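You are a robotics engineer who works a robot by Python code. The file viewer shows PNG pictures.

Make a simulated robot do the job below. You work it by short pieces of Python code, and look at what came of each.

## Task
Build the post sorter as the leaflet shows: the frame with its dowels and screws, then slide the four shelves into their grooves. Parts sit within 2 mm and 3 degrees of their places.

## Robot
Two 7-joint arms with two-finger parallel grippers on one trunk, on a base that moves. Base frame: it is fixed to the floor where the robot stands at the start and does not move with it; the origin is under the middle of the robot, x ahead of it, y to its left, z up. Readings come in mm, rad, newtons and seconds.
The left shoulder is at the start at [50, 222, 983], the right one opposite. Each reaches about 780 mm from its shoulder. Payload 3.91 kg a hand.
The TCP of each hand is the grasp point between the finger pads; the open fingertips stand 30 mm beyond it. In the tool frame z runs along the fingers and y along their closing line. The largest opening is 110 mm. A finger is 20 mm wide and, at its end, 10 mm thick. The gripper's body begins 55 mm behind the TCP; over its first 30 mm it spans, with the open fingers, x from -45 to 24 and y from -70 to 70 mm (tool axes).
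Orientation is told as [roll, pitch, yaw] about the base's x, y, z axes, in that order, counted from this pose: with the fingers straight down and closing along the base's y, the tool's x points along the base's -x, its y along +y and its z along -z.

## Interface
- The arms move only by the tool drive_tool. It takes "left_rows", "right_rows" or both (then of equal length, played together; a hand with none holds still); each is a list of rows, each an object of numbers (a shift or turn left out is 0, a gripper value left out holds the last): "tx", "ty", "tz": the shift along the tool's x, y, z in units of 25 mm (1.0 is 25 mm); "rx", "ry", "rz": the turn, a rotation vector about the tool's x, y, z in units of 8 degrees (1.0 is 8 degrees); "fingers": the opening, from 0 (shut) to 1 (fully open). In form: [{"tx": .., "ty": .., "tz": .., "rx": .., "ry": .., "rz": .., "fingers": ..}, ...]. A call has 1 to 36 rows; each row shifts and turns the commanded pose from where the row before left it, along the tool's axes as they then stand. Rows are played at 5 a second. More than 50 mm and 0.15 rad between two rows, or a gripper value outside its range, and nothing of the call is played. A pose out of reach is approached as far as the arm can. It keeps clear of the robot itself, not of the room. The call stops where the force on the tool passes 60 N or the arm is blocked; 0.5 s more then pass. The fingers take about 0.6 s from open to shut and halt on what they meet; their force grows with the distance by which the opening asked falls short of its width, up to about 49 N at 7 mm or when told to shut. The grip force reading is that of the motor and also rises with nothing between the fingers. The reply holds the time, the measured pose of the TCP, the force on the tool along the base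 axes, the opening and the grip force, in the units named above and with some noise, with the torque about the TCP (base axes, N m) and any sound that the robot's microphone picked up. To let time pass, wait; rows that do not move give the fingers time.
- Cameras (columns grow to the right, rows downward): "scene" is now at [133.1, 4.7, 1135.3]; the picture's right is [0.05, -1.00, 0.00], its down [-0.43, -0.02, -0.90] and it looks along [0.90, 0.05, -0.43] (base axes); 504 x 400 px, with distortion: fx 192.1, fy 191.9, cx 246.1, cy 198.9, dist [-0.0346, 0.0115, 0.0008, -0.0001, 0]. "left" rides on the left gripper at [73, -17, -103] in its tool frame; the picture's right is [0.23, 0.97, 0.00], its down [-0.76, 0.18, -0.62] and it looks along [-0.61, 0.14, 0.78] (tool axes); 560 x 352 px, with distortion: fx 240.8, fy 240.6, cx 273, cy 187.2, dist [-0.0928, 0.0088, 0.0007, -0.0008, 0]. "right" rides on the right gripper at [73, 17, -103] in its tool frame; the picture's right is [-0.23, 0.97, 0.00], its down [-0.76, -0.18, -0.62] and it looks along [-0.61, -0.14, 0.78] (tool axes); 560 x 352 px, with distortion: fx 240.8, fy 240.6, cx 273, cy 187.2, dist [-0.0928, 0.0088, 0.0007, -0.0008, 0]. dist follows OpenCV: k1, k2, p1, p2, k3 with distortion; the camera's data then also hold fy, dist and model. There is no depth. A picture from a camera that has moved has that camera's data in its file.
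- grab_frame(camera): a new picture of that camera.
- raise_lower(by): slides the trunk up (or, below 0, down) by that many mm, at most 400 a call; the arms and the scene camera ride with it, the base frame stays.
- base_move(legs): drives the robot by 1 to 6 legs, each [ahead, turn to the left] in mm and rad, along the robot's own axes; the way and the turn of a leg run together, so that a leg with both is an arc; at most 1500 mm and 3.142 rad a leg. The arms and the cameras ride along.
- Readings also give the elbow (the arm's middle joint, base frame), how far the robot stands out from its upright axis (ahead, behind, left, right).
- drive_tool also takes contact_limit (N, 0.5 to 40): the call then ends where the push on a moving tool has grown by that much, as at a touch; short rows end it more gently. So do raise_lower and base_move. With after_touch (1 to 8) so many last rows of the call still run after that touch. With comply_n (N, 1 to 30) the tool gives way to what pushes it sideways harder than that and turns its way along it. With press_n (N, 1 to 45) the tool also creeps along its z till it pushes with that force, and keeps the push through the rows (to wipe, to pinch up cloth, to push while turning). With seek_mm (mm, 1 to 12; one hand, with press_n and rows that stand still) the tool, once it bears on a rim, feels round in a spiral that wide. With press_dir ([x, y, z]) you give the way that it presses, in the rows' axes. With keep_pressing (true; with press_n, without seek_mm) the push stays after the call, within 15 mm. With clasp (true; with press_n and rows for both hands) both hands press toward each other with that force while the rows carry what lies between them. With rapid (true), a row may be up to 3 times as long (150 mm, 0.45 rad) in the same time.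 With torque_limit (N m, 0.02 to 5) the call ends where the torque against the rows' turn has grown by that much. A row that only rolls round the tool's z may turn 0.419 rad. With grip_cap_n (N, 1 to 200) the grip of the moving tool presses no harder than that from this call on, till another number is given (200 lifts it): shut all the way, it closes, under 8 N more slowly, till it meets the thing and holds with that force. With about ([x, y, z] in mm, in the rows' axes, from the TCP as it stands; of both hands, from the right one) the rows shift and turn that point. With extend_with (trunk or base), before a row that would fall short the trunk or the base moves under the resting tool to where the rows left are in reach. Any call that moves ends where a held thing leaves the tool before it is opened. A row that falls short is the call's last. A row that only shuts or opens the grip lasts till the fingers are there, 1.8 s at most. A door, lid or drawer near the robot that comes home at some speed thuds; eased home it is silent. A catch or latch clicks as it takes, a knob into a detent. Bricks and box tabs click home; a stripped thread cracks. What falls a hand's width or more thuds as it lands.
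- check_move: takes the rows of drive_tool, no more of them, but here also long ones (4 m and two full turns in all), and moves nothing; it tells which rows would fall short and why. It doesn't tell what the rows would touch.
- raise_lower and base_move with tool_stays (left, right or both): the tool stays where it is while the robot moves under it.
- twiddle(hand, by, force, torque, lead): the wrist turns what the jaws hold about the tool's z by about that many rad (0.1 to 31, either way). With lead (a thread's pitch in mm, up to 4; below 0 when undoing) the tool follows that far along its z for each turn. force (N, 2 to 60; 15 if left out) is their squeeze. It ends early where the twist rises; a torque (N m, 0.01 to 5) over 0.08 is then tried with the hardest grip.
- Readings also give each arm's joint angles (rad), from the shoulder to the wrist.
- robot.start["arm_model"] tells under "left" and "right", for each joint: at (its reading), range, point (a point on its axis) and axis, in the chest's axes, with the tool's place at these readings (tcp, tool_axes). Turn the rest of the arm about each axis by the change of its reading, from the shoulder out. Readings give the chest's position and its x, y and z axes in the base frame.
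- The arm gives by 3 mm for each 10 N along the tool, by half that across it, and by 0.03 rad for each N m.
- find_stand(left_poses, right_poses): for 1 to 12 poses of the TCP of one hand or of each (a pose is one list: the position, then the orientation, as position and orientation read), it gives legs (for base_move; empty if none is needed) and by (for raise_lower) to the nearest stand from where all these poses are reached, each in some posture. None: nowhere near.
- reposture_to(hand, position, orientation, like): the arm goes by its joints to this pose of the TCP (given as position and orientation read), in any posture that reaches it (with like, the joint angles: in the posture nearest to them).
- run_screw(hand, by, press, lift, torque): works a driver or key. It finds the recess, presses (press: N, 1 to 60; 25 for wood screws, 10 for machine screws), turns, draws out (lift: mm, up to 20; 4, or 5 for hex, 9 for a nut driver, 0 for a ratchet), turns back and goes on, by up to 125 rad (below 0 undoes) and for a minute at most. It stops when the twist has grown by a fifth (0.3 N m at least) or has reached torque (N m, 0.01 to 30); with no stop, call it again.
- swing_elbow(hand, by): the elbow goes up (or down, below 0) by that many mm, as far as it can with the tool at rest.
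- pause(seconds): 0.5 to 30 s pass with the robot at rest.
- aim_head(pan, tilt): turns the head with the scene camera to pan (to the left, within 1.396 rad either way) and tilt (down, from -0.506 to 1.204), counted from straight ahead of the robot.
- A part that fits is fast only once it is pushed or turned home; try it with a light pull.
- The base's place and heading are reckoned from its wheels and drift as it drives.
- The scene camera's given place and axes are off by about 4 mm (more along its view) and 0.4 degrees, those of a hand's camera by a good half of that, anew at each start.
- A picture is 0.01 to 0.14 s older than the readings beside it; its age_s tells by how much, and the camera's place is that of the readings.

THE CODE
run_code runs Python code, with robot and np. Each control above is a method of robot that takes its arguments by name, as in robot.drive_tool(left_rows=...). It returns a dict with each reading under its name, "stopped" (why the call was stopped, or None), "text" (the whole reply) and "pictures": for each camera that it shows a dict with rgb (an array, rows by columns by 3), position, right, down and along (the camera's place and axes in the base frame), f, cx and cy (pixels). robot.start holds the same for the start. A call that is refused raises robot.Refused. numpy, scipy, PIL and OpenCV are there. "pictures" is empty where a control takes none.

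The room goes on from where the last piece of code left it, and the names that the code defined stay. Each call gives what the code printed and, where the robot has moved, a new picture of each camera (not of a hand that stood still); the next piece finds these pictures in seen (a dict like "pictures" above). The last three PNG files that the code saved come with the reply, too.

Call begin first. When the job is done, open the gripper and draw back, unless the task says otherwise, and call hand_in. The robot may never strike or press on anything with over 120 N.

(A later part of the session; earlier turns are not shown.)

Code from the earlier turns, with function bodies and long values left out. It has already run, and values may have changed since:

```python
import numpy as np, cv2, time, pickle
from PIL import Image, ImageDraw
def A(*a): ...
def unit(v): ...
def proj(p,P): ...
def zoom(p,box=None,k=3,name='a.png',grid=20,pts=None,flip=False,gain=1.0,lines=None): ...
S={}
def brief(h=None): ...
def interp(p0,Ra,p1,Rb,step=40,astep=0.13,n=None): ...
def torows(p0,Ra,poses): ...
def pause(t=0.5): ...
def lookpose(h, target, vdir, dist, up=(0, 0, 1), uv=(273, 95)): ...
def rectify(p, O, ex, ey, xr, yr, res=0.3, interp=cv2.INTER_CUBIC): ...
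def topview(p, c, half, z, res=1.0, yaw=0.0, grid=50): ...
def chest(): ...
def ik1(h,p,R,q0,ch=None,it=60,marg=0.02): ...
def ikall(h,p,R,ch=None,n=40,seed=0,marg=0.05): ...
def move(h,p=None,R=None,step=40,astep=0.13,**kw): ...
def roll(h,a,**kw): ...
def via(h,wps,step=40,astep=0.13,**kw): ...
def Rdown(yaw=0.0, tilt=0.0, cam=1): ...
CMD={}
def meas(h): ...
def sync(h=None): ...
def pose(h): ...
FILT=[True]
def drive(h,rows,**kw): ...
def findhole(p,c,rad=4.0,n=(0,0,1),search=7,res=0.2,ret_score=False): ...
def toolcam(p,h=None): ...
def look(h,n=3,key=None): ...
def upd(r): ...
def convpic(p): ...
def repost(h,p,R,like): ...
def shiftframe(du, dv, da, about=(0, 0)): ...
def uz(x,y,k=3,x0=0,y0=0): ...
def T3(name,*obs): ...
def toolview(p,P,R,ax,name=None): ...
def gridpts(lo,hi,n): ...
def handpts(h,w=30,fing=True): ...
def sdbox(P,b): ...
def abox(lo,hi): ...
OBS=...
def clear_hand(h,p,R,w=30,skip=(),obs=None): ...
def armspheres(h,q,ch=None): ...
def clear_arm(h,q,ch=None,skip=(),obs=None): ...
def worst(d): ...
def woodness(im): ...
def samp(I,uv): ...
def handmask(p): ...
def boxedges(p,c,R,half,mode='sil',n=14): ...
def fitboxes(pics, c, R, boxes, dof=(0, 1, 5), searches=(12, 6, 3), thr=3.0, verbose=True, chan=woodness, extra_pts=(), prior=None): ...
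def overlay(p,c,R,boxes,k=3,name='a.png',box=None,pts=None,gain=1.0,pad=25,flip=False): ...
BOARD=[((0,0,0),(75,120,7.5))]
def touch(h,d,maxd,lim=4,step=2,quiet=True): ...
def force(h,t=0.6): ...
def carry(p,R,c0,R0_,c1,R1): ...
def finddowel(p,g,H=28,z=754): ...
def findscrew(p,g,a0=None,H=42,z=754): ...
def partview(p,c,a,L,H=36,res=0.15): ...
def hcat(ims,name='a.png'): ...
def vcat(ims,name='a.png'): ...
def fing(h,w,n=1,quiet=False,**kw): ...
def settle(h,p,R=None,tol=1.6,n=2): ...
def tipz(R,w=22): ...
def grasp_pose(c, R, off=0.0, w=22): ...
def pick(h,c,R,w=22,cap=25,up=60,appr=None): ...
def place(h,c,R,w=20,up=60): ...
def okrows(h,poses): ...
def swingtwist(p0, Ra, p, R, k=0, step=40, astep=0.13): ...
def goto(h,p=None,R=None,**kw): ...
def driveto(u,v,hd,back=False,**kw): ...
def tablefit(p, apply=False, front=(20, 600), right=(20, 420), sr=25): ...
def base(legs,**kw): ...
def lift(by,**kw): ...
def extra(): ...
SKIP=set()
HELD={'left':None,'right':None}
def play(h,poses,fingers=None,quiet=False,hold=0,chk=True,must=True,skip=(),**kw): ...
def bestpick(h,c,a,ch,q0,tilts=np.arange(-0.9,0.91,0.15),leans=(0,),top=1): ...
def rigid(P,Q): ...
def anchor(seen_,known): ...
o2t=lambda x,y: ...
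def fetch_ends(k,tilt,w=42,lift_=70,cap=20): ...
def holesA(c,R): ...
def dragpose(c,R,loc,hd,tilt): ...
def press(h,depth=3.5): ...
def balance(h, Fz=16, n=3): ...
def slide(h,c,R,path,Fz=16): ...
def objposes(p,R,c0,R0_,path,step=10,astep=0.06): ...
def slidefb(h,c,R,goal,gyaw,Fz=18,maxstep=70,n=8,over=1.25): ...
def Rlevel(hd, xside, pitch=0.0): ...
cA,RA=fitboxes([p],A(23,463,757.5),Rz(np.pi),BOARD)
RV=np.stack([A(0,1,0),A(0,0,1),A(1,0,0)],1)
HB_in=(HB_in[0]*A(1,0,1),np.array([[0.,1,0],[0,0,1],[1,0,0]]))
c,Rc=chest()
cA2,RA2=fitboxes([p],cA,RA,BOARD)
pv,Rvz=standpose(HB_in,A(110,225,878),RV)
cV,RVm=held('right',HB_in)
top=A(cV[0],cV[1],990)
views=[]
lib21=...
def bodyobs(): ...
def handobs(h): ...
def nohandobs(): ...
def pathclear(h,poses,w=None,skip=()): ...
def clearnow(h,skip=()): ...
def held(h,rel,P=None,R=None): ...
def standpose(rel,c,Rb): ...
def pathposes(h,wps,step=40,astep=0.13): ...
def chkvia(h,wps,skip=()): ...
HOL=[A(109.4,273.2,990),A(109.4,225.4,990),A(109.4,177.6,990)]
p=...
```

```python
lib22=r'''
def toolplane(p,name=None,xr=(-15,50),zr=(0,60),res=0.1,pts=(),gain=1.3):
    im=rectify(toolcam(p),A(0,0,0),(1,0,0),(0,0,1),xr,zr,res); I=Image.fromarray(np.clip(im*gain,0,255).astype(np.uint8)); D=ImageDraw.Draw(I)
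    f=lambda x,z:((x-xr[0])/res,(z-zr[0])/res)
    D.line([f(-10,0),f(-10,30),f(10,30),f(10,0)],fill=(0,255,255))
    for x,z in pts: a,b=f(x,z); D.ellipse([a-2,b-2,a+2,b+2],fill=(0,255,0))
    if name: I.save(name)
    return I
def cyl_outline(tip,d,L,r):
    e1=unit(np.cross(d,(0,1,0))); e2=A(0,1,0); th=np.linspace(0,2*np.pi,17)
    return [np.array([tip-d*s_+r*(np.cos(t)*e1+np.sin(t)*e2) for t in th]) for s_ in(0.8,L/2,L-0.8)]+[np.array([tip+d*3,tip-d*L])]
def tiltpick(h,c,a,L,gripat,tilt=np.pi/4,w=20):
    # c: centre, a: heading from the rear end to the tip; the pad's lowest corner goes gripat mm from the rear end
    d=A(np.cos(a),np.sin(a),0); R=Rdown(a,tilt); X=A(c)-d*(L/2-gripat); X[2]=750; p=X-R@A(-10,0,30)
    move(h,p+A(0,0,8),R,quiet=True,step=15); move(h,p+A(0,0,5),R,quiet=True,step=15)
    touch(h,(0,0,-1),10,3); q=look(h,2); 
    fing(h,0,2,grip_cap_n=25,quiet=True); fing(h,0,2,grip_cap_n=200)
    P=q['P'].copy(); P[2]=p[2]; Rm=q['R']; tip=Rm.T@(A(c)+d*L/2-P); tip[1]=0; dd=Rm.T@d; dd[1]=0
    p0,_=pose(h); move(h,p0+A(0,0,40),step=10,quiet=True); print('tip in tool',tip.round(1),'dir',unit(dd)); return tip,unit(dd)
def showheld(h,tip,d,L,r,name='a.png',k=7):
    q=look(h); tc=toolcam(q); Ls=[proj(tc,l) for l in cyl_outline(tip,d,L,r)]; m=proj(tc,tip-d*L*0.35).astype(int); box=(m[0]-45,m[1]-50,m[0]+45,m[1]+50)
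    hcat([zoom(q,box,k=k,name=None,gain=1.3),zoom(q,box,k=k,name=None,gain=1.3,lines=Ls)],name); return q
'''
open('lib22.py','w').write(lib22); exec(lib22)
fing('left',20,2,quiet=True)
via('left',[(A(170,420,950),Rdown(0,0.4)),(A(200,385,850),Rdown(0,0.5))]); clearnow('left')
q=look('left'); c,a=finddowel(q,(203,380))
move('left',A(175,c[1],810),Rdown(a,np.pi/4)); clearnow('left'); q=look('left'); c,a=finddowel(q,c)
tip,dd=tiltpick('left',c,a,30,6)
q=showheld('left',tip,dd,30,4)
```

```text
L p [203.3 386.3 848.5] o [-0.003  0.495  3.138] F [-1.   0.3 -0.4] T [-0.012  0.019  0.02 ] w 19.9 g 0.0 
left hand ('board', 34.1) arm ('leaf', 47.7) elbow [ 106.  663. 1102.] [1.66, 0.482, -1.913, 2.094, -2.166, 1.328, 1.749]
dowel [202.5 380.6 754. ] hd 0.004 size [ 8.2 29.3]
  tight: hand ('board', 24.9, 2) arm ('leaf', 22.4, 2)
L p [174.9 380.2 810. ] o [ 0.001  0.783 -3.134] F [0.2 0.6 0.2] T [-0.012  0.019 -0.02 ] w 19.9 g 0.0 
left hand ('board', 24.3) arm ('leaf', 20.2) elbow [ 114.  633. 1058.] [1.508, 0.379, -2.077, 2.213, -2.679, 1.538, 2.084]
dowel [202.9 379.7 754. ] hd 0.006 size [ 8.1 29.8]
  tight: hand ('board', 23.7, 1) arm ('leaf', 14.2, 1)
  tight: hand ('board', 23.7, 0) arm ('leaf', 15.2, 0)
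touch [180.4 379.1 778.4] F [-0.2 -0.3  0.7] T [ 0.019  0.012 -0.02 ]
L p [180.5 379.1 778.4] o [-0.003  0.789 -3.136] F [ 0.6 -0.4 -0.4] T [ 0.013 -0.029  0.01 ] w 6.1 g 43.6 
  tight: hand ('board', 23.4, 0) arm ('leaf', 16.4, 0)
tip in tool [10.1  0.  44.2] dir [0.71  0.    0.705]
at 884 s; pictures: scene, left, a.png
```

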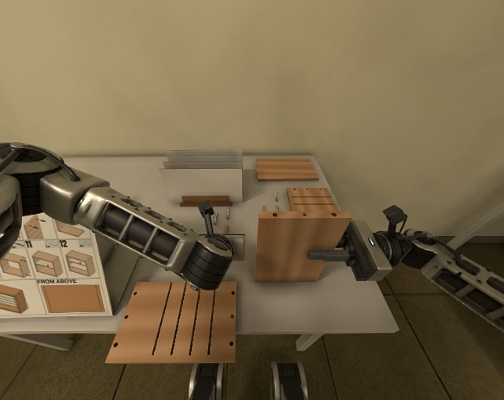

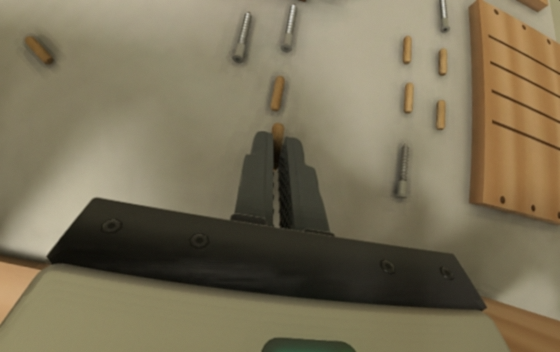

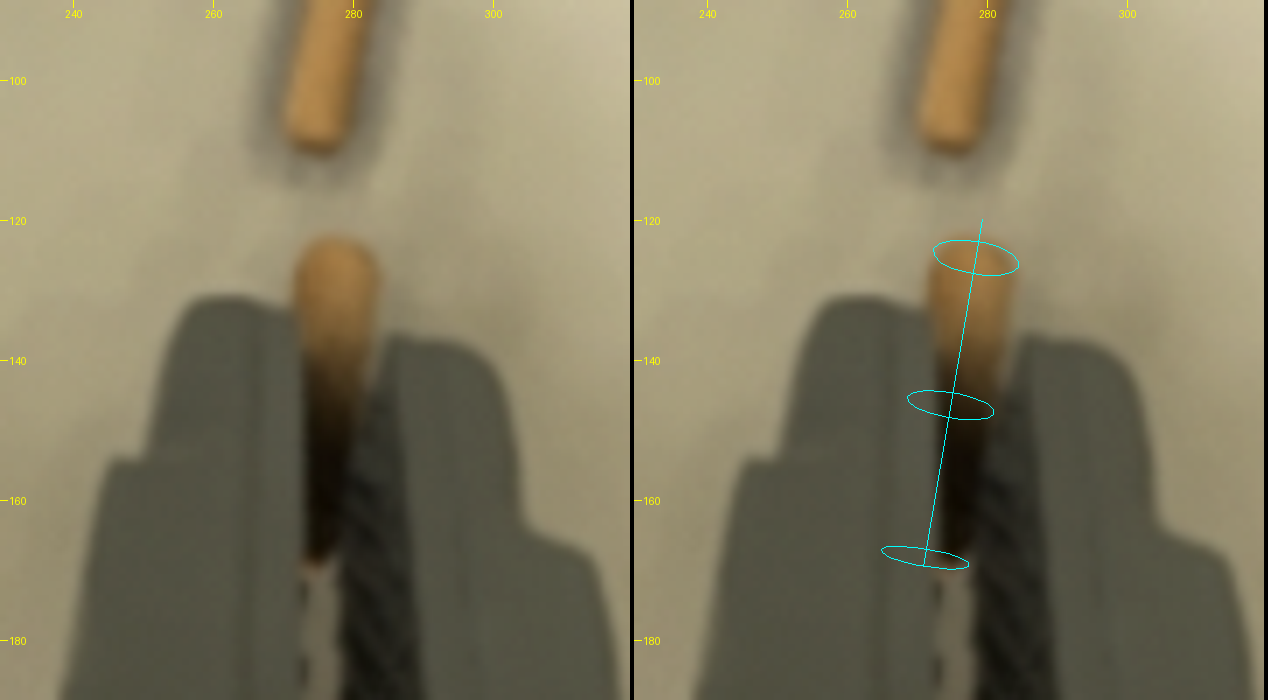

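```python
via('left',[(A(200,400,900),Rdown(0,0.5)),(A(170,420,1060),Rdown(-0.3,0.5))]); clearnow('left')
print(meas('right')[0]); base([[-90,0]],tool_stays='right'); brief()
def inspose(hole,tip,dd,hd,above):
    # dowel direction dd (tool) straight down; tool heading hd
    ang=np.arctan2(dd[0],dd[2]); R=Rdown(hd,ang,-1); return A(hole)+A(0,0,above)-R@tip,R
pI,RI=inspose(HOL[0],tip,dd,-0.9,30); print(pI,RI@dd)
P,R=pose('left'); 
roll('left',np.pi*0.75); clearnow('left')
goto('left',pI,RI); clearnow('left')
q=look('left'); X=[findhole(q,h_,r_) for h_,r_ in zip(HOL,(4,2.5,4))]; print(X); zoom(q,(200,40,360,200),k=4,gain=1.2)
```

```text
L p [ 171.1  422.7 1058.9] o [0.003 0.504 2.843] F [-0.5  0.1  0.4] T [ 0.009  0.011 -0.03 ] w 6.1 g 43.8 
left hand ('board', 128.0) arm ('leaf', 170.9) elbow [  36.  729. 1190.] [2.03, 0.77, -1.536, 2.215, -1.557, 1.45, 1.18]
[109.4 169.  887.4]
base [-305.409  317.946    0.003] chest [-305.4  317.4 1090.2]
L p [  81.8  422.9 1057.6] o [0.003 0.504 2.844] F [-0.3  0.7 -0.3] T [-0.01  -0.001  0.03 ] w 6.1 g 44.0 
R p [110.8 170.8 888.8] o [-2.65   1.567  2.06 ] F [ 0.5 -0.9 -0.2] T [0.01  0.001 0.01 ] w 14.8 g 49.0 
[  94.304  292.223 1058.321] [-0.  0. -1.]
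L p [  81.8  422.6 1057.1] o [-0.373 -0.347  0.552] F [ 0.7 -0.1 -0.5] T [ 0.023 -0.028  0.04 ] w 6.1 g 43.7 
left hand ('board', 111.4) arm ('leaf', 229.5) elbow [ -55.  734. 1187.] [2.007, 0.77, -1.515, 2.217, -1.569, 1.464, -1.175]
L p [  93.6  292.9 1058.7] o [-0.004 -0.788 -0.899] F [-0.7  0.5 -0.9] T [-0.008 -0.021  0.01 ] w 6.1 g 44.0 
left hand ('board', 40.4) arm ('leaf', 185.4) elbow [  -9.  687. 1170.] [1.871, 0.578, -1.506, 2.138, -1.777, 1.031, -2.327]
[array([110.716, 274.102, 990.   ]), array([110.643, 226.431, 990.   ]), array([110.722, 178.826, 990.   ])]
at 895 s; pictures: scene, right, left, a.png
```

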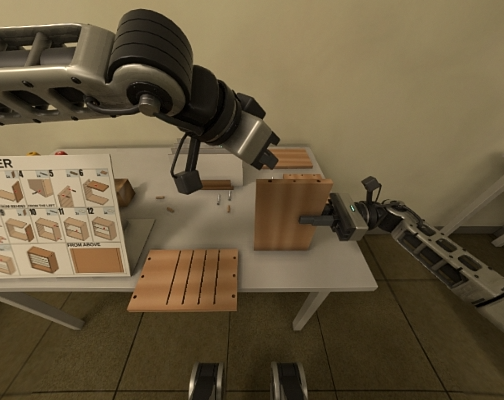

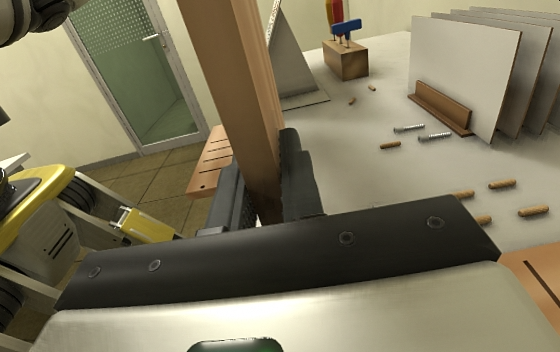

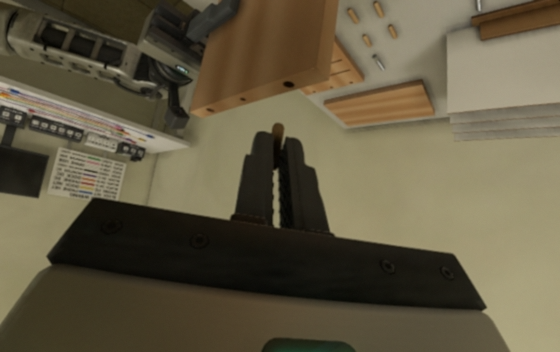

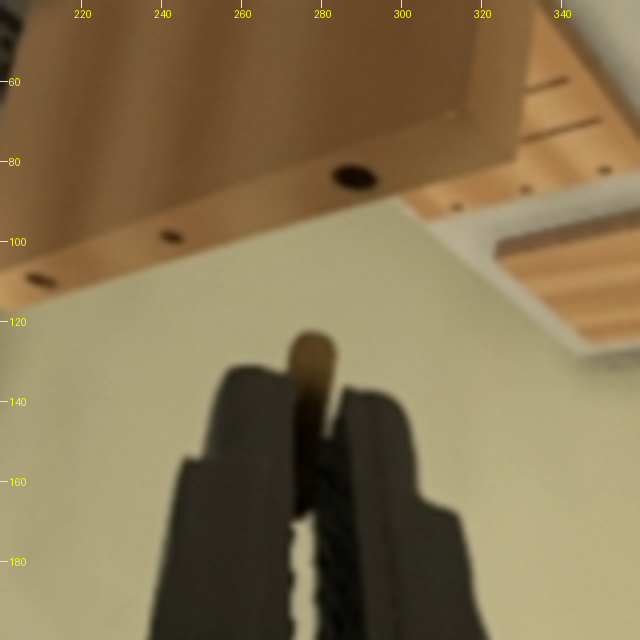

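```python
HOL=[x for x in X]
pI,RI=inspose(HOL[0],tip,dd,-0.9,3)
move('left',pI,RI,step=10)
q=look('left'); x=findhole(q,HOL[0]); tw=q['P']+q['R']@tip; print('hole',x,'tip',tw)
z1=zoom(q,(240,90,320,170),k=6,gain=1.3,name=None)
r=drive('left',[{}]*3,press_n=15,seek_mm=4,press_dir=[float(v) for v in dd]); brief(); extra()
P,R=meas('left'); print('tip',P+R@tip)
q=look('left'); hcat([z1,zoom(q,(240,90,320,170),k=6,gain=1.3,name=None)])
```

```text
tight: hand ('board', 13.1, 2) arm ('leaf', 174.3, 2)
L p [  93.3  293.4 1032.1] o [-0.004 -0.788 -0.899] F [ 0.8 -0.7  0. ] T [-0.05  -0.005 -0.01 ] w 6.1 g 43.9 
hole [115.527 267.196 990.   ] tip [108.626 274.407 993.668]
L p [  93.9  289.  1017.5] o [ 0.013 -0.845 -0.863] F [-0.2  8.4  7.5] T [-0.095 -0.15   0.23 ] w 6.1 g 43.9 
R p [109.7 168.4 887.7] o [-2.835  1.56   1.878] F [-1.9 -7.2 -2. ] T [ 0.068  0.118 -0.03 ] w 14.8 g 49.3 
  >> the left tool went since the first touch: [-0.9, -2.8, -4.6]
tip [111.501 269.332 980.6  ]
at 914 s; pictures: scene, right, left, a.png
```

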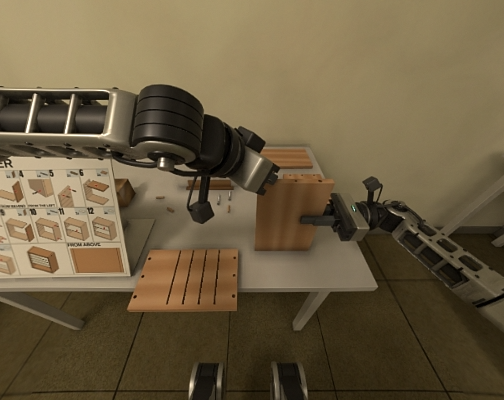

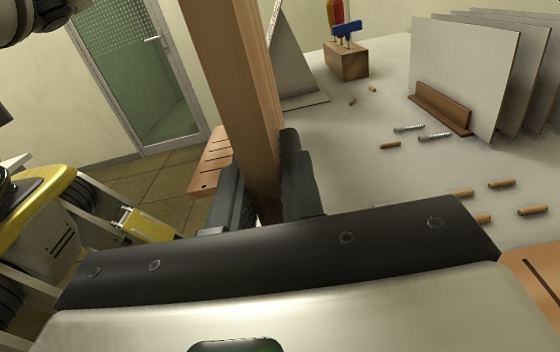

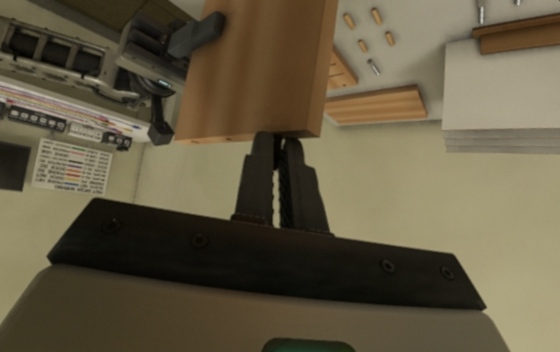

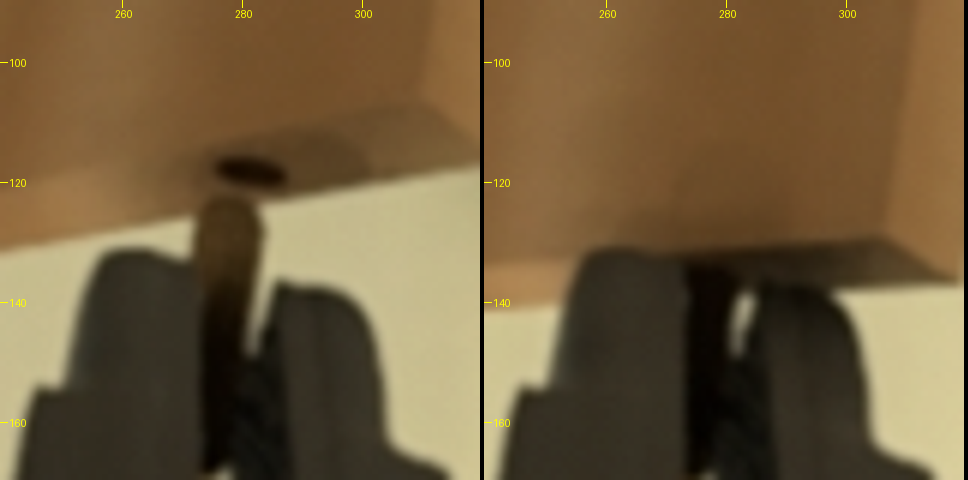

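```python
p,R=pose('left'); move('left',p+A(0,2,1),skip=('board',)); 
fing('left',24,3); p,R=pose('left'); move('left',p+A(0,0,45),step=8,skip=('board',)); brief()
q=look('left'); z1=zoom(q,(220,20,340,140),k=5,gain=1.3,name=None)
sc=look('scene'); hcat([z1,zoom(sc,(240,150,340,210),k=8,name=None,gain=1.3)])
```

```text
L p [  94.1  290.8 1017.4] o [ 0.012 -0.845 -0.86 ] F [1.2 6.2 4.8] T [-0.091 -0.09   0.16 ] w 6.1 g 44.0 
L p [  91.   287.7 1017.3] o [ 0.006 -0.841 -0.865] F [ 0.3 -0.2  2.2] T [ 0.014 -0.039 -0.03 ] w 24.5 g 0.1 
L p [  92.7  289.8 1061.3] o [ 0.003 -0.84  -0.863] F [-0.1  0.4  0.9] T [0.019 0.012 0.01 ] w 24.5 g 0.0 
L p [  92.7  289.8 1061.3] o [ 0.003 -0.84  -0.863] F [-0.1  0.4  0.9] T [0.019 0.012 0.01 ] w 24.5 g 0.0 
R p [110.9 170.2 886.8] o [-2.998  1.562  1.714] F [-0.5  0.2 -2. ] T [-0.17  -0.007 -0.01 ] w 14.8 g 48.6
at 918 s; pictures: scene, right, left, a.png
```

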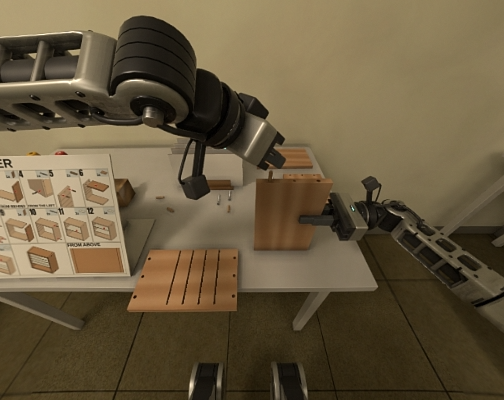

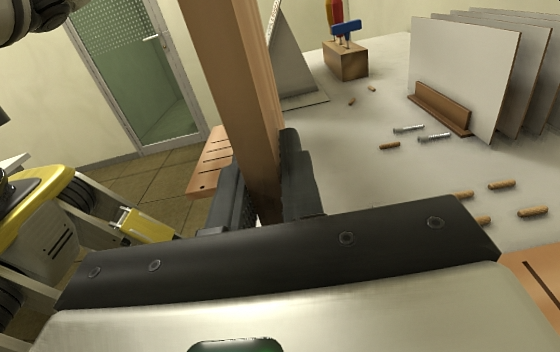

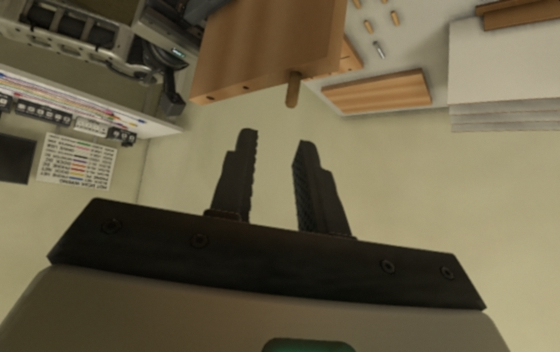

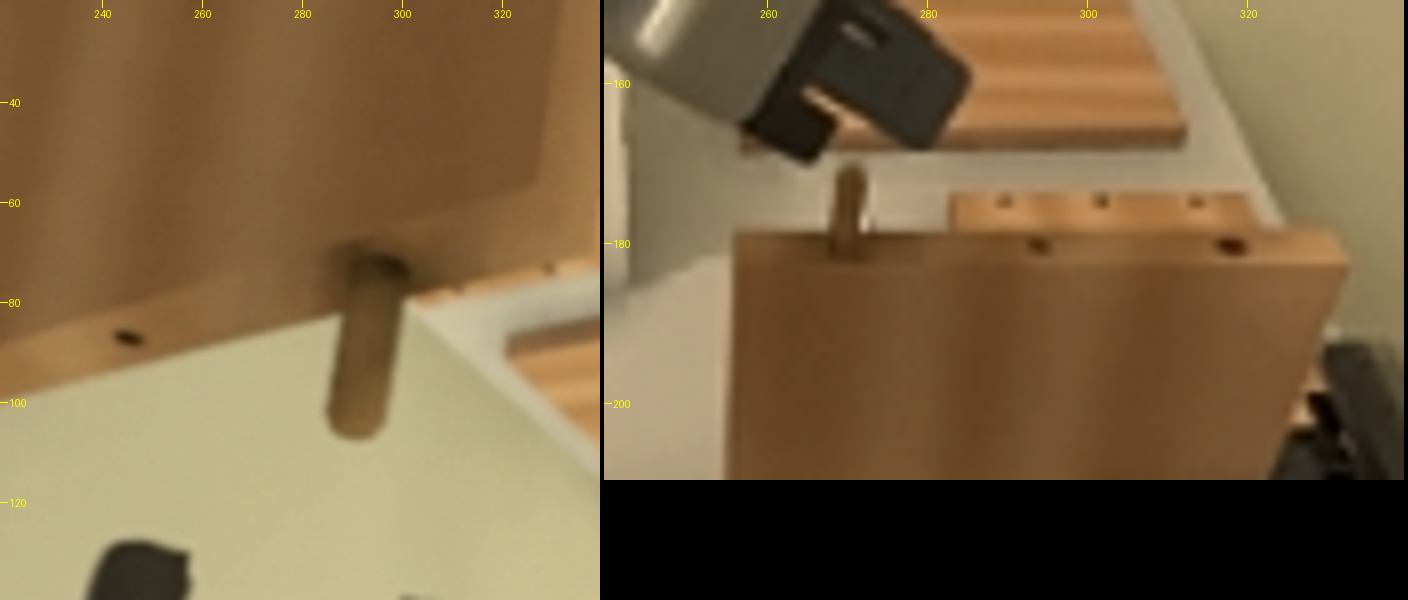

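```python
fing('left',0,2,quiet=True)
Rpush=Rdown(-0.9,0,-1); hole=A(110.3,273.8,990)
move('left',hole+A(0,0,30+45),Rpush); clearnow('left')
move('left',hole+A(0,0,30+25),step=10,quiet=True)
touch('left',(0,0,-1),10,3)
def pushprofile(h,maxF=40,step=2.0,n=14,d=(0,0,-1),ref=None,skip=('board',)):
    for i in range(n):
        p,R=pose(h); FILT[0]=False
        move(h,p+unit(d)*step,quiet=True,hold=2,skip=skip); FILT[0]=True
        F=S[h+'_ft_force']; f=-F@unit(d); print('  pos',S[h+'_position'],'F',F,'T',S[h+'_torque'], '' if ref is None else 'over %.1f'%(-(S[h+'_position']-ref)@unit(d)))
        if f>maxF: break
pushprofile('left',35,2.0,14,ref=A(0,0,1020))
```

```text
L p [ 108.5  271.5 1063.3] o [-0.004  0.004 -0.909] F [ 0.4 -0.6 -0.1] T [-0.011  0.009  0.01 ] w 0.0 g 36.1 
left hand ('board', 43.3) arm ('leaf', 199.5) elbow [  19.  539. 1204.] [1.957, 0.068, -1.529, 1.346, -1.203, 1.721, -2.738]
touch [ 110.7  271.8 1042.8] F [-1.6 -0.3 -0.3] T [ 0.025  0.053 -0.02 ]
  pos [ 110.5  271.9 1042.8] F [0.  0.  3.7] T [0.029 0.013 0.   ] over 22.8
  pos [ 110.2  271.9 1042.7] F [-0.5  0.6  8.6] T [0.058 0.026 0.02 ] over 22.7
  pos [ 109.4  271.5 1042. ] F [ 1.4  1.1 11.8] T [ 0.066 -0.054 -0.02 ] over 22.0
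  pos [ 109.5  271.6 1041.8] F [ 1.2 -1.8 13.3] T [ 0.02   0.002 -0.02 ] over 21.8
  pos [ 110.   271.9 1039.5] F [ 0.6 -0.8 17. ] T [-0.009 -0.011 -0.01 ] over 19.5
  pos [ 109.8  272.2 1039.4] F [ 0.5 -1.4 18.5] T [ 0.01   0.001 -0.05 ] over 19.4
  pos [ 110.3  271.1 1039.1] F [-0.3 -1.1 20.4] T [ 0.023 -0.028  0.   ] over 19.1
  pos [ 109.   272.1 1037.9] F [ 1.4 -2.2 23.8] T [-0.017 -0.032  0.03 ] over 17.9
  pos [ 109.3  272.  1037.4] F [ 0.7 -0.4 25.3] T [ 0.032 -0.017  0.01 ] over 17.4
  pos [ 109.5  272.1 1036.2] F [-1.   1.8 26.2] T [ 0.072 -0.013 -0.03 ] over 16.2
  pos [ 107.6  273.3 1034.9] F [-1.   1.6 28.5] T [ 0.1   0.   -0.05] over 14.9
  pos [ 108.9  272.7 1034. ] F [-1.2  0.9 32. ] T [ 0.033 -0.027 -0.04 ] over 14.0
  pos [ 108.5  272.6 1033.2] F [-2.5  1.2 33.9] T [ 0.106  0.041 -0.05 ] over 13.2
  pos [ 109.9  272.8 1032.1] F [-2.4  2.3 37.4] T [ 0.172 -0.013 -0.06 ] over 12.1
at 933 s; pictures: scene, right, left
```

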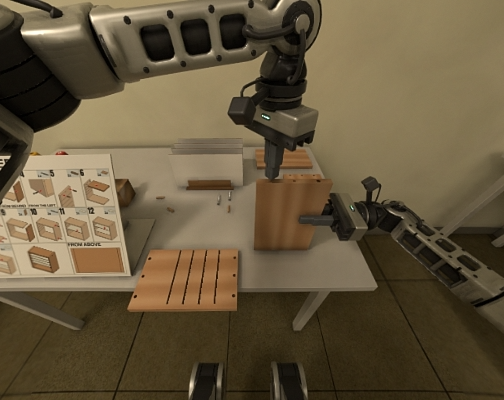

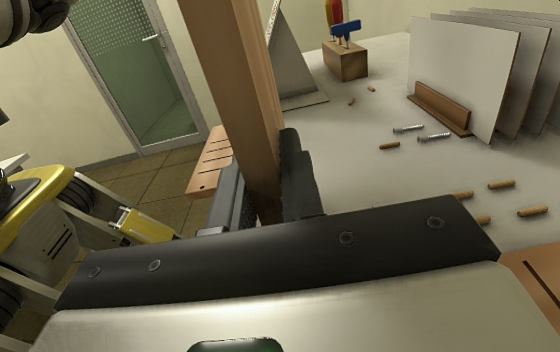

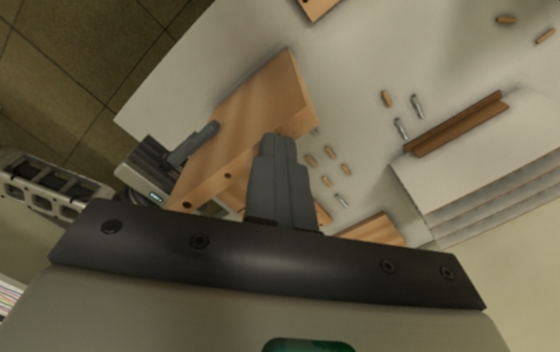

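```python
pushprofile('left',51,1.5,8,ref=A(0,0,1020)); brief('right')
```

```text
pos [ 109.9  272.8 1031.6] F [-3.6  2.1 37.5] T [ 0.188  0.029 -0.05 ] over 11.6
  pos [ 110.   272.2 1030.6] F [-4.7  2.4 38.4] T [ 0.145  0.055 -0.07 ] over 10.6
  pos [ 110.6  273.  1030.6] F [-3.   3.3 41. ] T [ 0.147  0.035 -0.06 ] over 10.6
  pos [ 109.4  272.3 1029.1] F [-2.8  4.9 43.1] T [ 0.28   0.018 -0.07 ] over 9.1
  pos [ 108.4  272.6 1028.9] F [-4.   3.4 44.4] T [ 0.157  0.036 -0.05 ] over 8.9
  pos [ 108.2  272.7 1027.4] F [-2.9  2.5 44.9] T [ 0.155  0.056 -0.06 ] over 7.4
  pos [ 108.9  273.5 1028. ] F [-2.5  2.1 45.6] T [ 0.136  0.044 -0.08 ] over 8.0
  pos [ 108.6  273.5 1027.9] F [-1.8  3.6 52.2] T [ 0.266 -0.043 -0.07 ] over 7.9
R p [109.6 169.1 887.9] o [2.922 1.563 1.346] F [ 4.7  0.9 -7.4] T [-0.034  0.037 -0.06 ] w 14.8 g 49.3
at 938 s; pictures: scene, right, left
```

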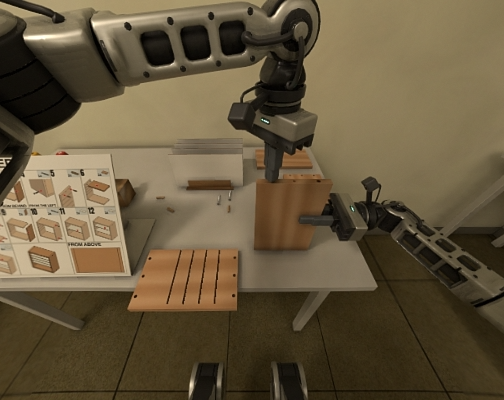

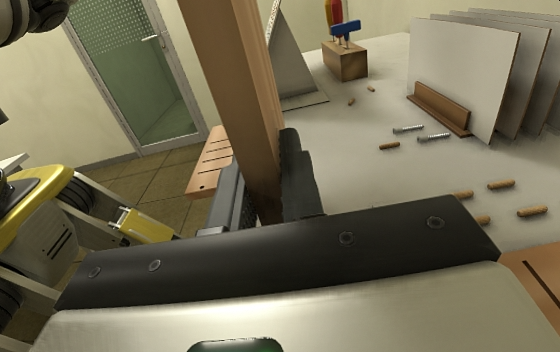

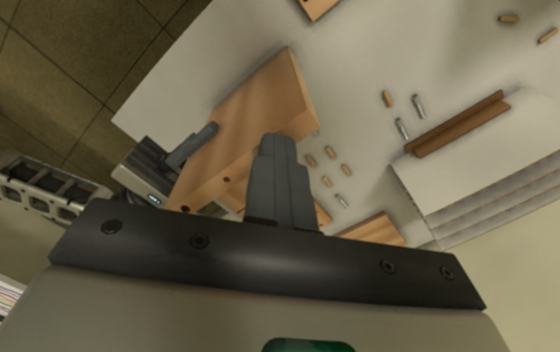

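```python
p,R=pose('left'); move('left',p+A(0,0,22),step=5,skip=('board',)); sync('left')
move('left',hole+A(0,0,30+45),fingers=50,skip=('board',),quiet=True); brief('right')
def planeview(p,O,ex,xr,zr,res=0.1,grid=5,gain=1.3):
    ex=unit(ex); im=rectify(p,O,ex,(0,0,-1),xr,(-zr[1],-zr[0]),res); I=Image.fromarray(np.clip(im*gain,0,255).astype(np.uint8)); D=ImageDraw.Draw(I)
    for g in np.arange(np.ceil(zr[0]/grid)*grid,zr[1],grid): v=(zr[1]-g)/res; D.line([(0,v),(25,v)],fill=(255,255,0)); D.line([(I.size[0]-25,v),(I.size[0],v)],fill=(255,255,0)); D.text((27,v-5),'%g'%g,fill=(255,0,0))
    for g in np.arange(np.ceil(xr[0]/grid/2)*grid*2,xr[1],grid*2): u=(g-xr[0])/res; D.line([(u,0),(u,10)],fill=(255,255,0)); D.text((u-5,11),'%g'%g,fill=(255,0,0))
    return I
pp,RR=inspose(hole+A(-15,10,0),tip,dd,-0.7,3); goto('left',pp+A(-25,20,0),RR); q=look('left')
ex=unit(np.cross(hole-q['position'],(0,0,1))); planeview(q,hole,ex,(-25,25),(-10,25),0.06).save('a.png'); print(q['position'])
```

```text
L p [ 109.3  273.5 1028.2] o [-0.001  0.002 -0.909] F [-0.3  0.9  6.7] T [0.   0.   0.07] w 0.0 g 35.9 
R p [111.2 170.4 887.6] o [-2.865  1.565  1.847] F [-0.2 -1.  -2.9] T [-0.153  0.025 -0.01 ] w 14.8 g 49.3 
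L p [  52.8  320.  1028.3] o [-0.001 -0.786 -0.701] F [-0.3 -0.   0. ] T [ 0.029  0.013 -0.03 ] w 50.2 g 0.1 
[ -53.274  384.824 1048.607]
at 943 s; pictures: scene, right, left, a.png
```

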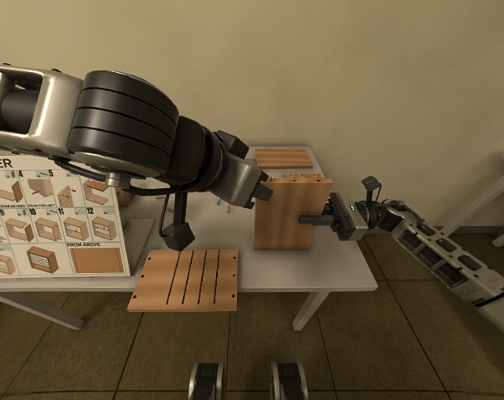

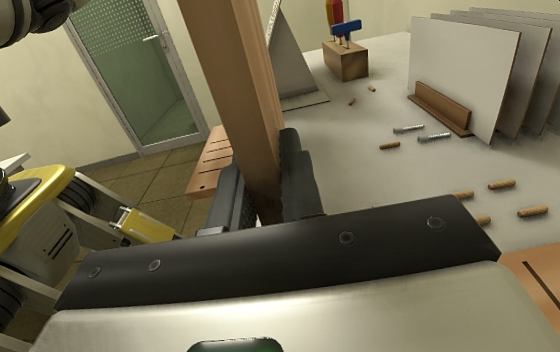

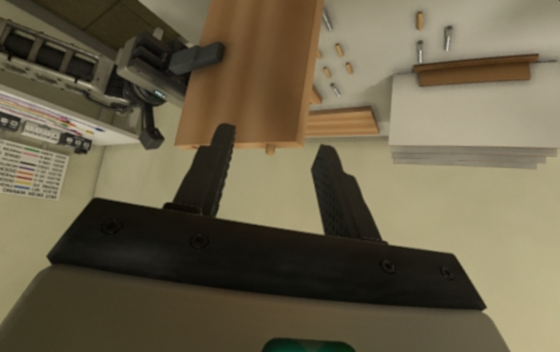

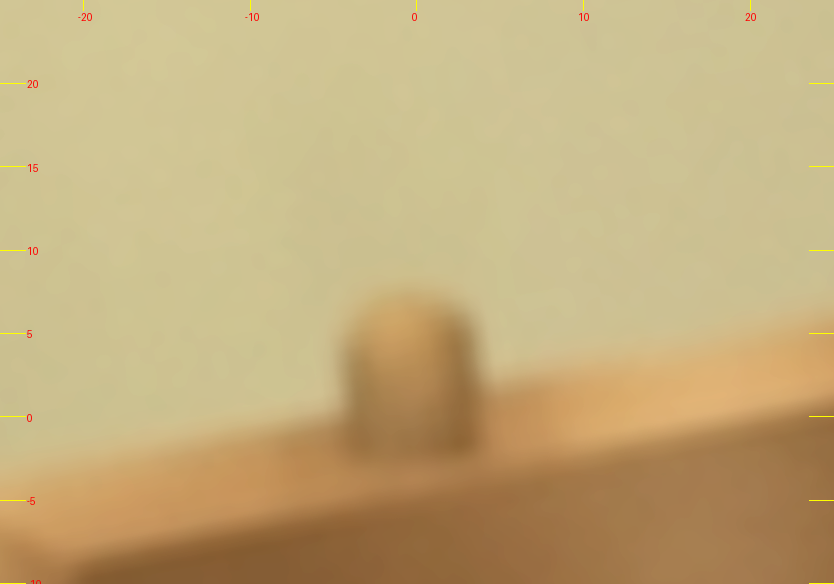

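```python
goto('left',A(70,330,1070),Rdown(-0.5,0.4,-1),quiet=True)
roll('left',-np.pi*0.9,quiet=True)
pp,RR=lookpose('left',A(110,200,990),(0.1,-0.25,-1),200,up=(-1,0.5,0),uv=(273,70)); goto('left',pp,RR); clearnow('left')
q=look('left'); X=[findhole(q,h_,r_) for h_,r_ in zip(HOL[1:],(2.5,4))]; print(X); HOL[1:]=X
fing('left',20,2,quiet=True)
via('left',[(A(130,420,1070),Rdown(-0.2,0.4)),(A(200,400,950),Rdown(0,0.4)),(A(235,380,810),Rdown(0,np.pi/4))]); clearnow('left')
q=look('left'); c,a=finddowel(q,(263,380))
tip,dd=tiltpick('left',c,a,30,6)
q=showheld('left',tip,dd,30,4,k=4)
```

```text
L p [  56.7  239.3 1057.8] o [0.091 0.434 2.505] F [ 0.7  0.1 -0.1] T [-0.01  -0.001 -0.02 ] w 50.2 g 0.0 
left hand ('board', 40.5) arm ('board', 222.3) elbow [  -5.  588. 1244.] [2.119, 0.229, -1.623, 1.874, -1.363, 1.175, 1.03]
[array([110.898, 226.66 , 990.   ]), array([110.817, 178.927, 990.   ])]
L p [234.5 376.7 808.9] o [0.    0.781 3.14 ] F [-0.2  0.4 -0.3] T [ 0.001 -0.01  -0.04 ] w 20.4 g 0.0 
left hand ('board', 33.7) arm ('board', 38.6) elbow [  32.  610. 1098.] [1.635, 0.293, -2.152, 1.688, -2.492, 1.052, 1.874]
dowel [262.5 380.8 754. ] hd 0.041 size [ 6.6 29.3]
  tight: hand ('board', 37.2, 0) arm ('board', 37.0, 1)
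  tight: hand ('board', 38.8, 0) arm ('board', 36.9, 0)
touch [240.3 379.5 778.3] F [ 0.1  0.5 -0.7] T [0.047 0.035 0.04 ]
L p [241.3 378.6 778.8] o [ 0.001  0.785 -3.099] F [ 0.3 -0.3  0.3] T [-0.022  0.018 -0.02 ] w 6.4 g 41.0 
  tight: hand ('board', 38.0, 0) arm ('board', 36.1, 0)
tip in tool [ 9.   0.  43.6] dir [0.703 0.    0.711]
at 961 s; pictures: scene, left, a.png
```

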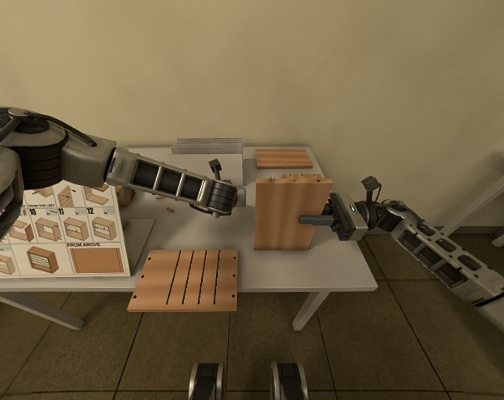

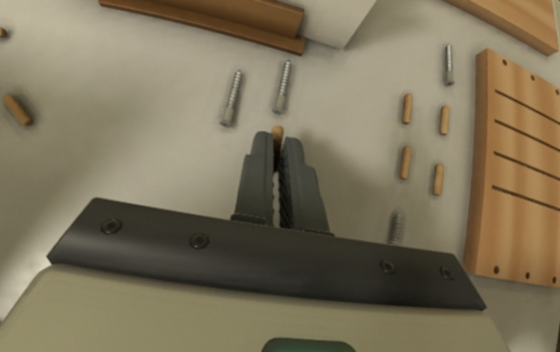

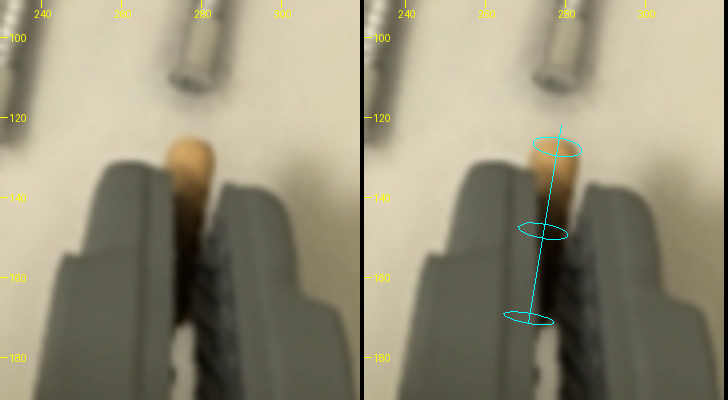

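```python
lib23=r'''
def inspose(hole,tip,dd,hd,above):
    ang=np.arctan2(dd[0],dd[2]); R=Rdown(hd,ang,-1); return A(hole)+A(0,0,above)-R@tip,R
def tipnow(h,tip):
    P,R=meas(h); return P+R@tip
def insert(h,hole,tip,dd,hd,skip,lim=8,good=3.0,depth=11,seekF=12):
    pI,RI=inspose(hole,tip,dd,hd,3); move(h,pI,RI,step=10,skip=skip,quiet=True)
    q=look(h,2); t=q['P']+q['R']@tip; e=(t-hole)[:2]; print('tip off',e.round(1))
    if np.linalg.norm(e)>1.5: p,R=pose(h); move(h,p-0.6*A(e[0],e[1],0),skip=skip,quiet=True)
    touch(h,(0,0,-1),3+depth,lim,step=1.5); t=tipnow(h,tip); dep=hole[2]-t[2]; print('tip',t.round(1),'depth',round(dep,1))
    return dep
def pushprofile(h,maxF=40,step=2.0,n=14,d=(0,0,-1),ref=None,skip=('board',)):
    for i in range(n):
        p,R=pose(h); FILT[0]=False
        move(h,p+unit(d)*step,quiet=True,hold=2,skip=skip); FILT[0]=True
        F=S[h+'_ft_force']; f=-F@unit(d); print('  F',F,'T',S[h+'_torque'], S[h+'_position'] if ref is None else 'over %.1f'%(-(S[h+'_position']-ref)@unit(d)))
        if f>maxF: break
def pushhome(h,hole,Rp,skip,start=25,F1=40,maxF=50):
    move(h,hole+A(0,0,30+start),Rp,step=10,quiet=True,skip=skip)
    touch(h,(0,0,-1),start-3,4); z0=S[h+'_position'][2]-30-hole[2]; print('stands out',round(z0,1))
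    p,R=pose(h); FILT[0]=False
    r=drive(h,torows(p,R,interp(p,R,p+A(0,0,-45),R,1.5)),contact_limit=F1); FILT[0]=True
    pause(0.5); print('  over',round(S[h+'_position'][2]-30-hole[2],1),S[h+'_ft_force'])
    CMD[h][0]=A(p[0],p[1],S[h+'_position'][2]-max(S[h+'_ft_force'][2],0)*0.38); CMD[h][1]=R
'''
open('lib23.py','w').write(lib23); exec(lib23)
tip[1]=-0.3
via('left',[(A(200,400,950),Rdown(0,0.5)),(A(110,420,1070),Rdown(-0.3,0.5))],quiet=True)
roll('left',np.pi*0.75,quiet=True)
pI,RI=inspose(HOL[2],tip,dd,-0.9,30); goto('left',pI,RI); clearnow('left')
dep=insert('left',HOL[2],tip,dd,-0.9,('board',))
q=look('left'); zoom(q,(240,90,320,170),k=5,gain=1.3)
```

```text
L p [  97.8  197.2 1056.8] o [-0.002 -0.781 -0.898] F [ 0.3 -0.3  0.1] T [ 0.011 -0.009  0.03 ] w 6.4 g 41.2 
left hand ('board', 38.4) arm ('board', 181.4) elbow [  11.  589. 1217.] [2.016, 0.23, -1.658, 1.887, -1.77, 0.916, -2.18]
tip off [ 0.8 -1. ]
touch [  95.4  197.2 1021.2] F [ 0.1  0.3 -0.5] T [-0.004  0.04   0.03 ]
tip [110.5 177.8 984.1] depth 5.9
at 973 s; pictures: scene, right, left, a.png
```

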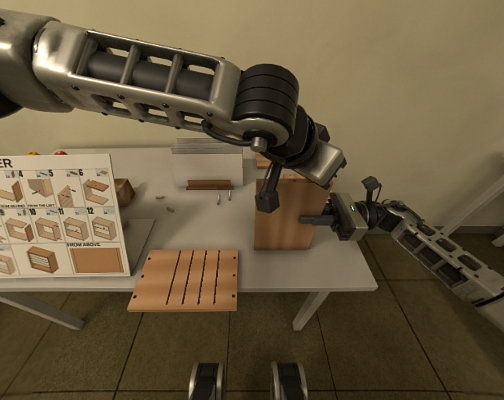

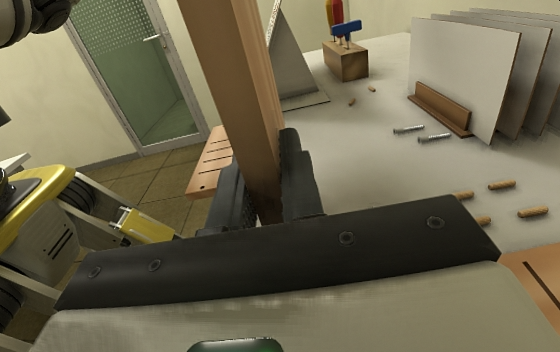

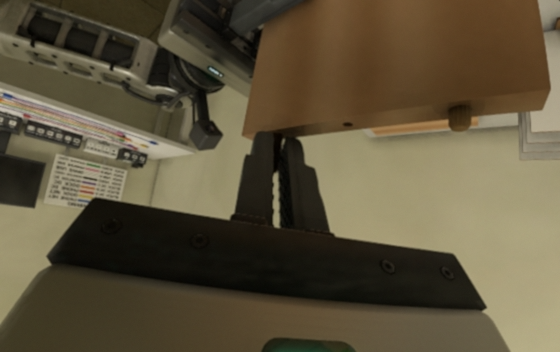

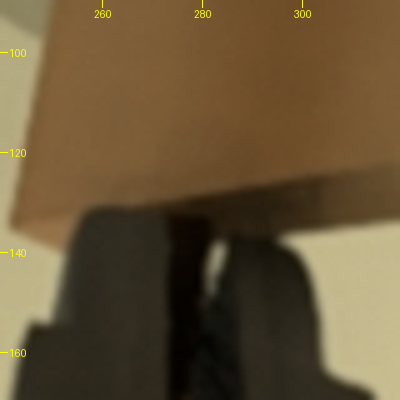

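```python
touch('left',(0,0,-1),8,14,step=1.5); print(tipnow('left',tip))
fing('left',24,3,quiet=True); p,R=pose('left'); move('left',p+A(0,0,45),step=8,skip=('board',),quiet=True)
fing('left',0,2,quiet=True)
hole=HOL[2]; Rpush=Rdown(-0.9,0.0,-1)
move('left',hole+A(0,0,30+45),Rpush); clearnow('left')
pushhome('left',hole,Rpush,('board',),start=28,F1=38)
pushprofile('left',51,2.0,9,ref=A(0,0,1020))
```

```text
NO TOUCH None [  95.1  196.1 1018.9] F [0.1 2.1 7.7] T [-0.192 -0.09   0.06 ]
[110.237 176.668 981.806]
L p [ 109.9  178.9 1065.6] o [-0.003  0.007 -0.902] F [ 0.4 -0.2 -0.5] T [-0.022  0.018  0.03 ] w 0.0 g 36.2 
left hand ('board', 45.5) arm ('board', 200.3) elbow [  -3.  438. 1209.] [2.016, -0.278, -1.611, 0.934, -1.124, 1.698, -2.817]
touch [ 109.6  180.1 1042.1] F [0.3 1.6 0.5] T [ 0.064 -0.034  0.01 ]
stands out 22.1
  over 11.5 [ 0.2 -0.6 -0.3]
  F [1.5 0.1 5.6] T [-0.006 -0.041 -0.02 ] over 11.0
  F [1.2 0.1 7.6] T [ 0.033 -0.027 -0.01 ] over 10.4
  F [ 4.   1.5 12.4] T [ 0.039 -0.087  0.   ] over 10.3
  F [-0.1  0.3 17.2] T [ 0.026 -0.058  0.01 ] over 10.7
  F [-0.1  0.1 22.7] T [-0.027 -0.033  0.01 ] over 10.6
  F [ 0.5  1.  24.6] T [ 0.026 -0.058 -0.04 ] over 10.6
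  F [ 0.7  0.4 29.7] T [-0.024 -0.063  0.03 ] over 10.6
  F [-0.8  3.  32.2] T [-0.036 -0.044 -0.02 ] over 10.6
  F [-1.4  4.6 38.6] T [ 0.019 -0.089  0.02 ] over 10.0
at 994 s; pictures: scene, right, left
```

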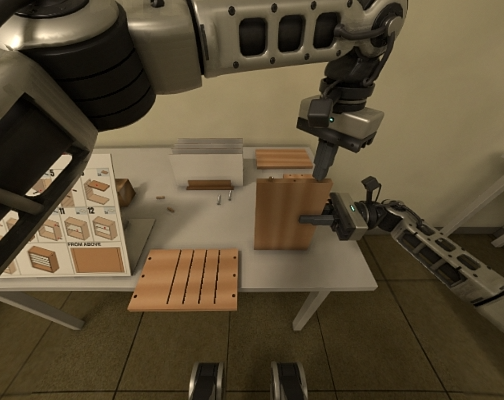

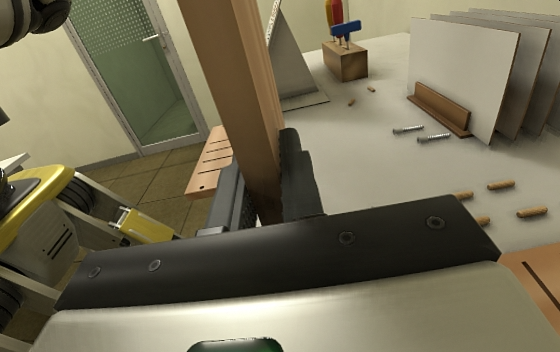

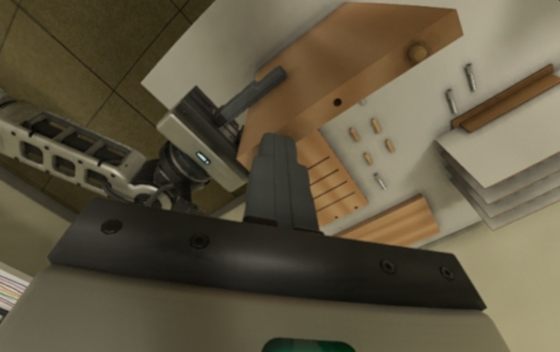

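```python
pushprofile('left',51,1.5,10,ref=A(0,0,1020))
p,R=pose('left'); move('left',p+A(0,0,45),step=5,skip=('board',)); pause(); sync('left')
move('left',A(90,260,1075),Rdown(-0.7,0.3,-1),fingers=60,quiet=True); roll('left',-np.pi*0.9,quiet=True)
pp,RR=lookpose('left',A(110,226,990),(0.0,-0.1,-1),210,up=(-1,0.3,0),uv=(273,70)); goto('left',pp,RR); clearnow('left')
q=look('left'); topview(q,A(110,226,990),(20,85),998,0.15,grid=10).save('a.png')
```

```text
F [-0.6  3.1 40.2] T [-0.025 -0.053  0.14 ] over 9.2
  F [-1.8  2.  42.2] T [ 0.004 -0.04   0.04 ] over 9.6
  F [-2.2  2.3 43.2] T [ 0.075 -0.043 -0.01 ] over 8.6
  F [-1.9  6.9 46.3] T [ 0.033 -0.027 -0.06 ] over 8.8
  F [-0.6  5.4 46.4] T [ 0.   -0.1   0.03] over 7.1
  F [-3.6  4.4 50. ] T [ 0.025 -0.048 -0.01 ] over 6.3
L p [ 110.1  179.8 1026.8] o [ 0.006 -0.019 -0.899] F [-0.3  1.1  4. ] T [ 0.002 -0.02  -0.01 ] w 0.0 g 0.5 STOP: stopped in row 3 (left hand): the force on the tool passed its limit at 89 N (the readings are from after the stop); the commanded pose is now the measured one
  >> stopped in row 3 (left hand): the force on the tool passed its limit at 89 N (the readings are from after the stop); the commanded pose is now the measured one
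Traceback (most recent call last):
  File "code111", line 1, in <module>
    pushprofile('left',51,1.5,10,ref=A(0,0,1020))
    ~~~~~~~~~~~^^^^^^^^^^^^^^^^^^^^^^^^^^^^^^^^^^
Halt: stopped in row 3 (left hand): the force on the tool passed its limit at 89 N (the readings are from after the stop); the commanded pose is now the measured one
at 1000 s; hardest force stop 89 N; pictures: scene, right
```

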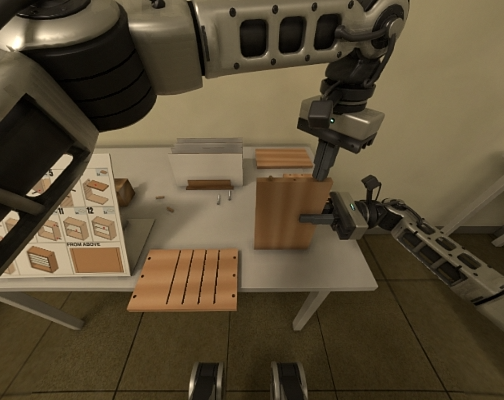

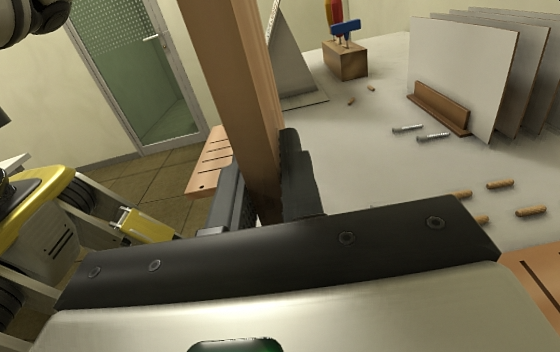

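```python
p,R=pose('left'); move('left',p+A(0,0,35),step=5,skip=('board',)); brief('right')
move('left',A(90,260,1075),Rdown(-0.7,0.3,-1),fingers=110,quiet=True)
pp,RR=lookpose('left',A(110,226,995),(1,-0.35,-0.12),235,up=(0,0,1),uv=(273,60)); print(pp); goto('left',pp,RR); clearnow('left')
q=look('left',5); planeview(q,A(110.8,226.6,990),(0,-1,0),(-80,80),(-10,20),0.1).save('a.png'); print(q['position'])
```

```text
L p [ 112.   179.  1059.7] o [ 0.006 -0.019 -0.899] F [ 0.7 -0.3 -0.3] T [ 0.032 -0.017  0.   ] w 0.0 g 0.1 
R p [113.4 168.1 887.1] o [-2.611  1.563  2.102] F [-0.8  1.4  3.5] T [-0.167  0.063  0.01 ] w 14.8 g 48.7 
[   3.309  263.252 1062.762]
Traceback (most recent call last):
  File "code112", line 3, in <module>
    pp,RR=lookpose('left',A(110,226,995),(1,-0.35,-0.12),235,up=(0,0,1),uv=(273,60)); print(pp); goto('left',pp,RR); clearnow('left')
                                                                                                 ~~~~^^^^^^^^^^^^^^
Halt: left hand would fall short: row 8 (row 8: the arm would meet the robot's body; short by 5.0 mm and 0.07 rad; the last pose is in reach with the trunk moved by 50.0 mm; with extend_with the robot looks for a place from which the rows are in reach)
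at 1003 s; pictures: scene, left
```

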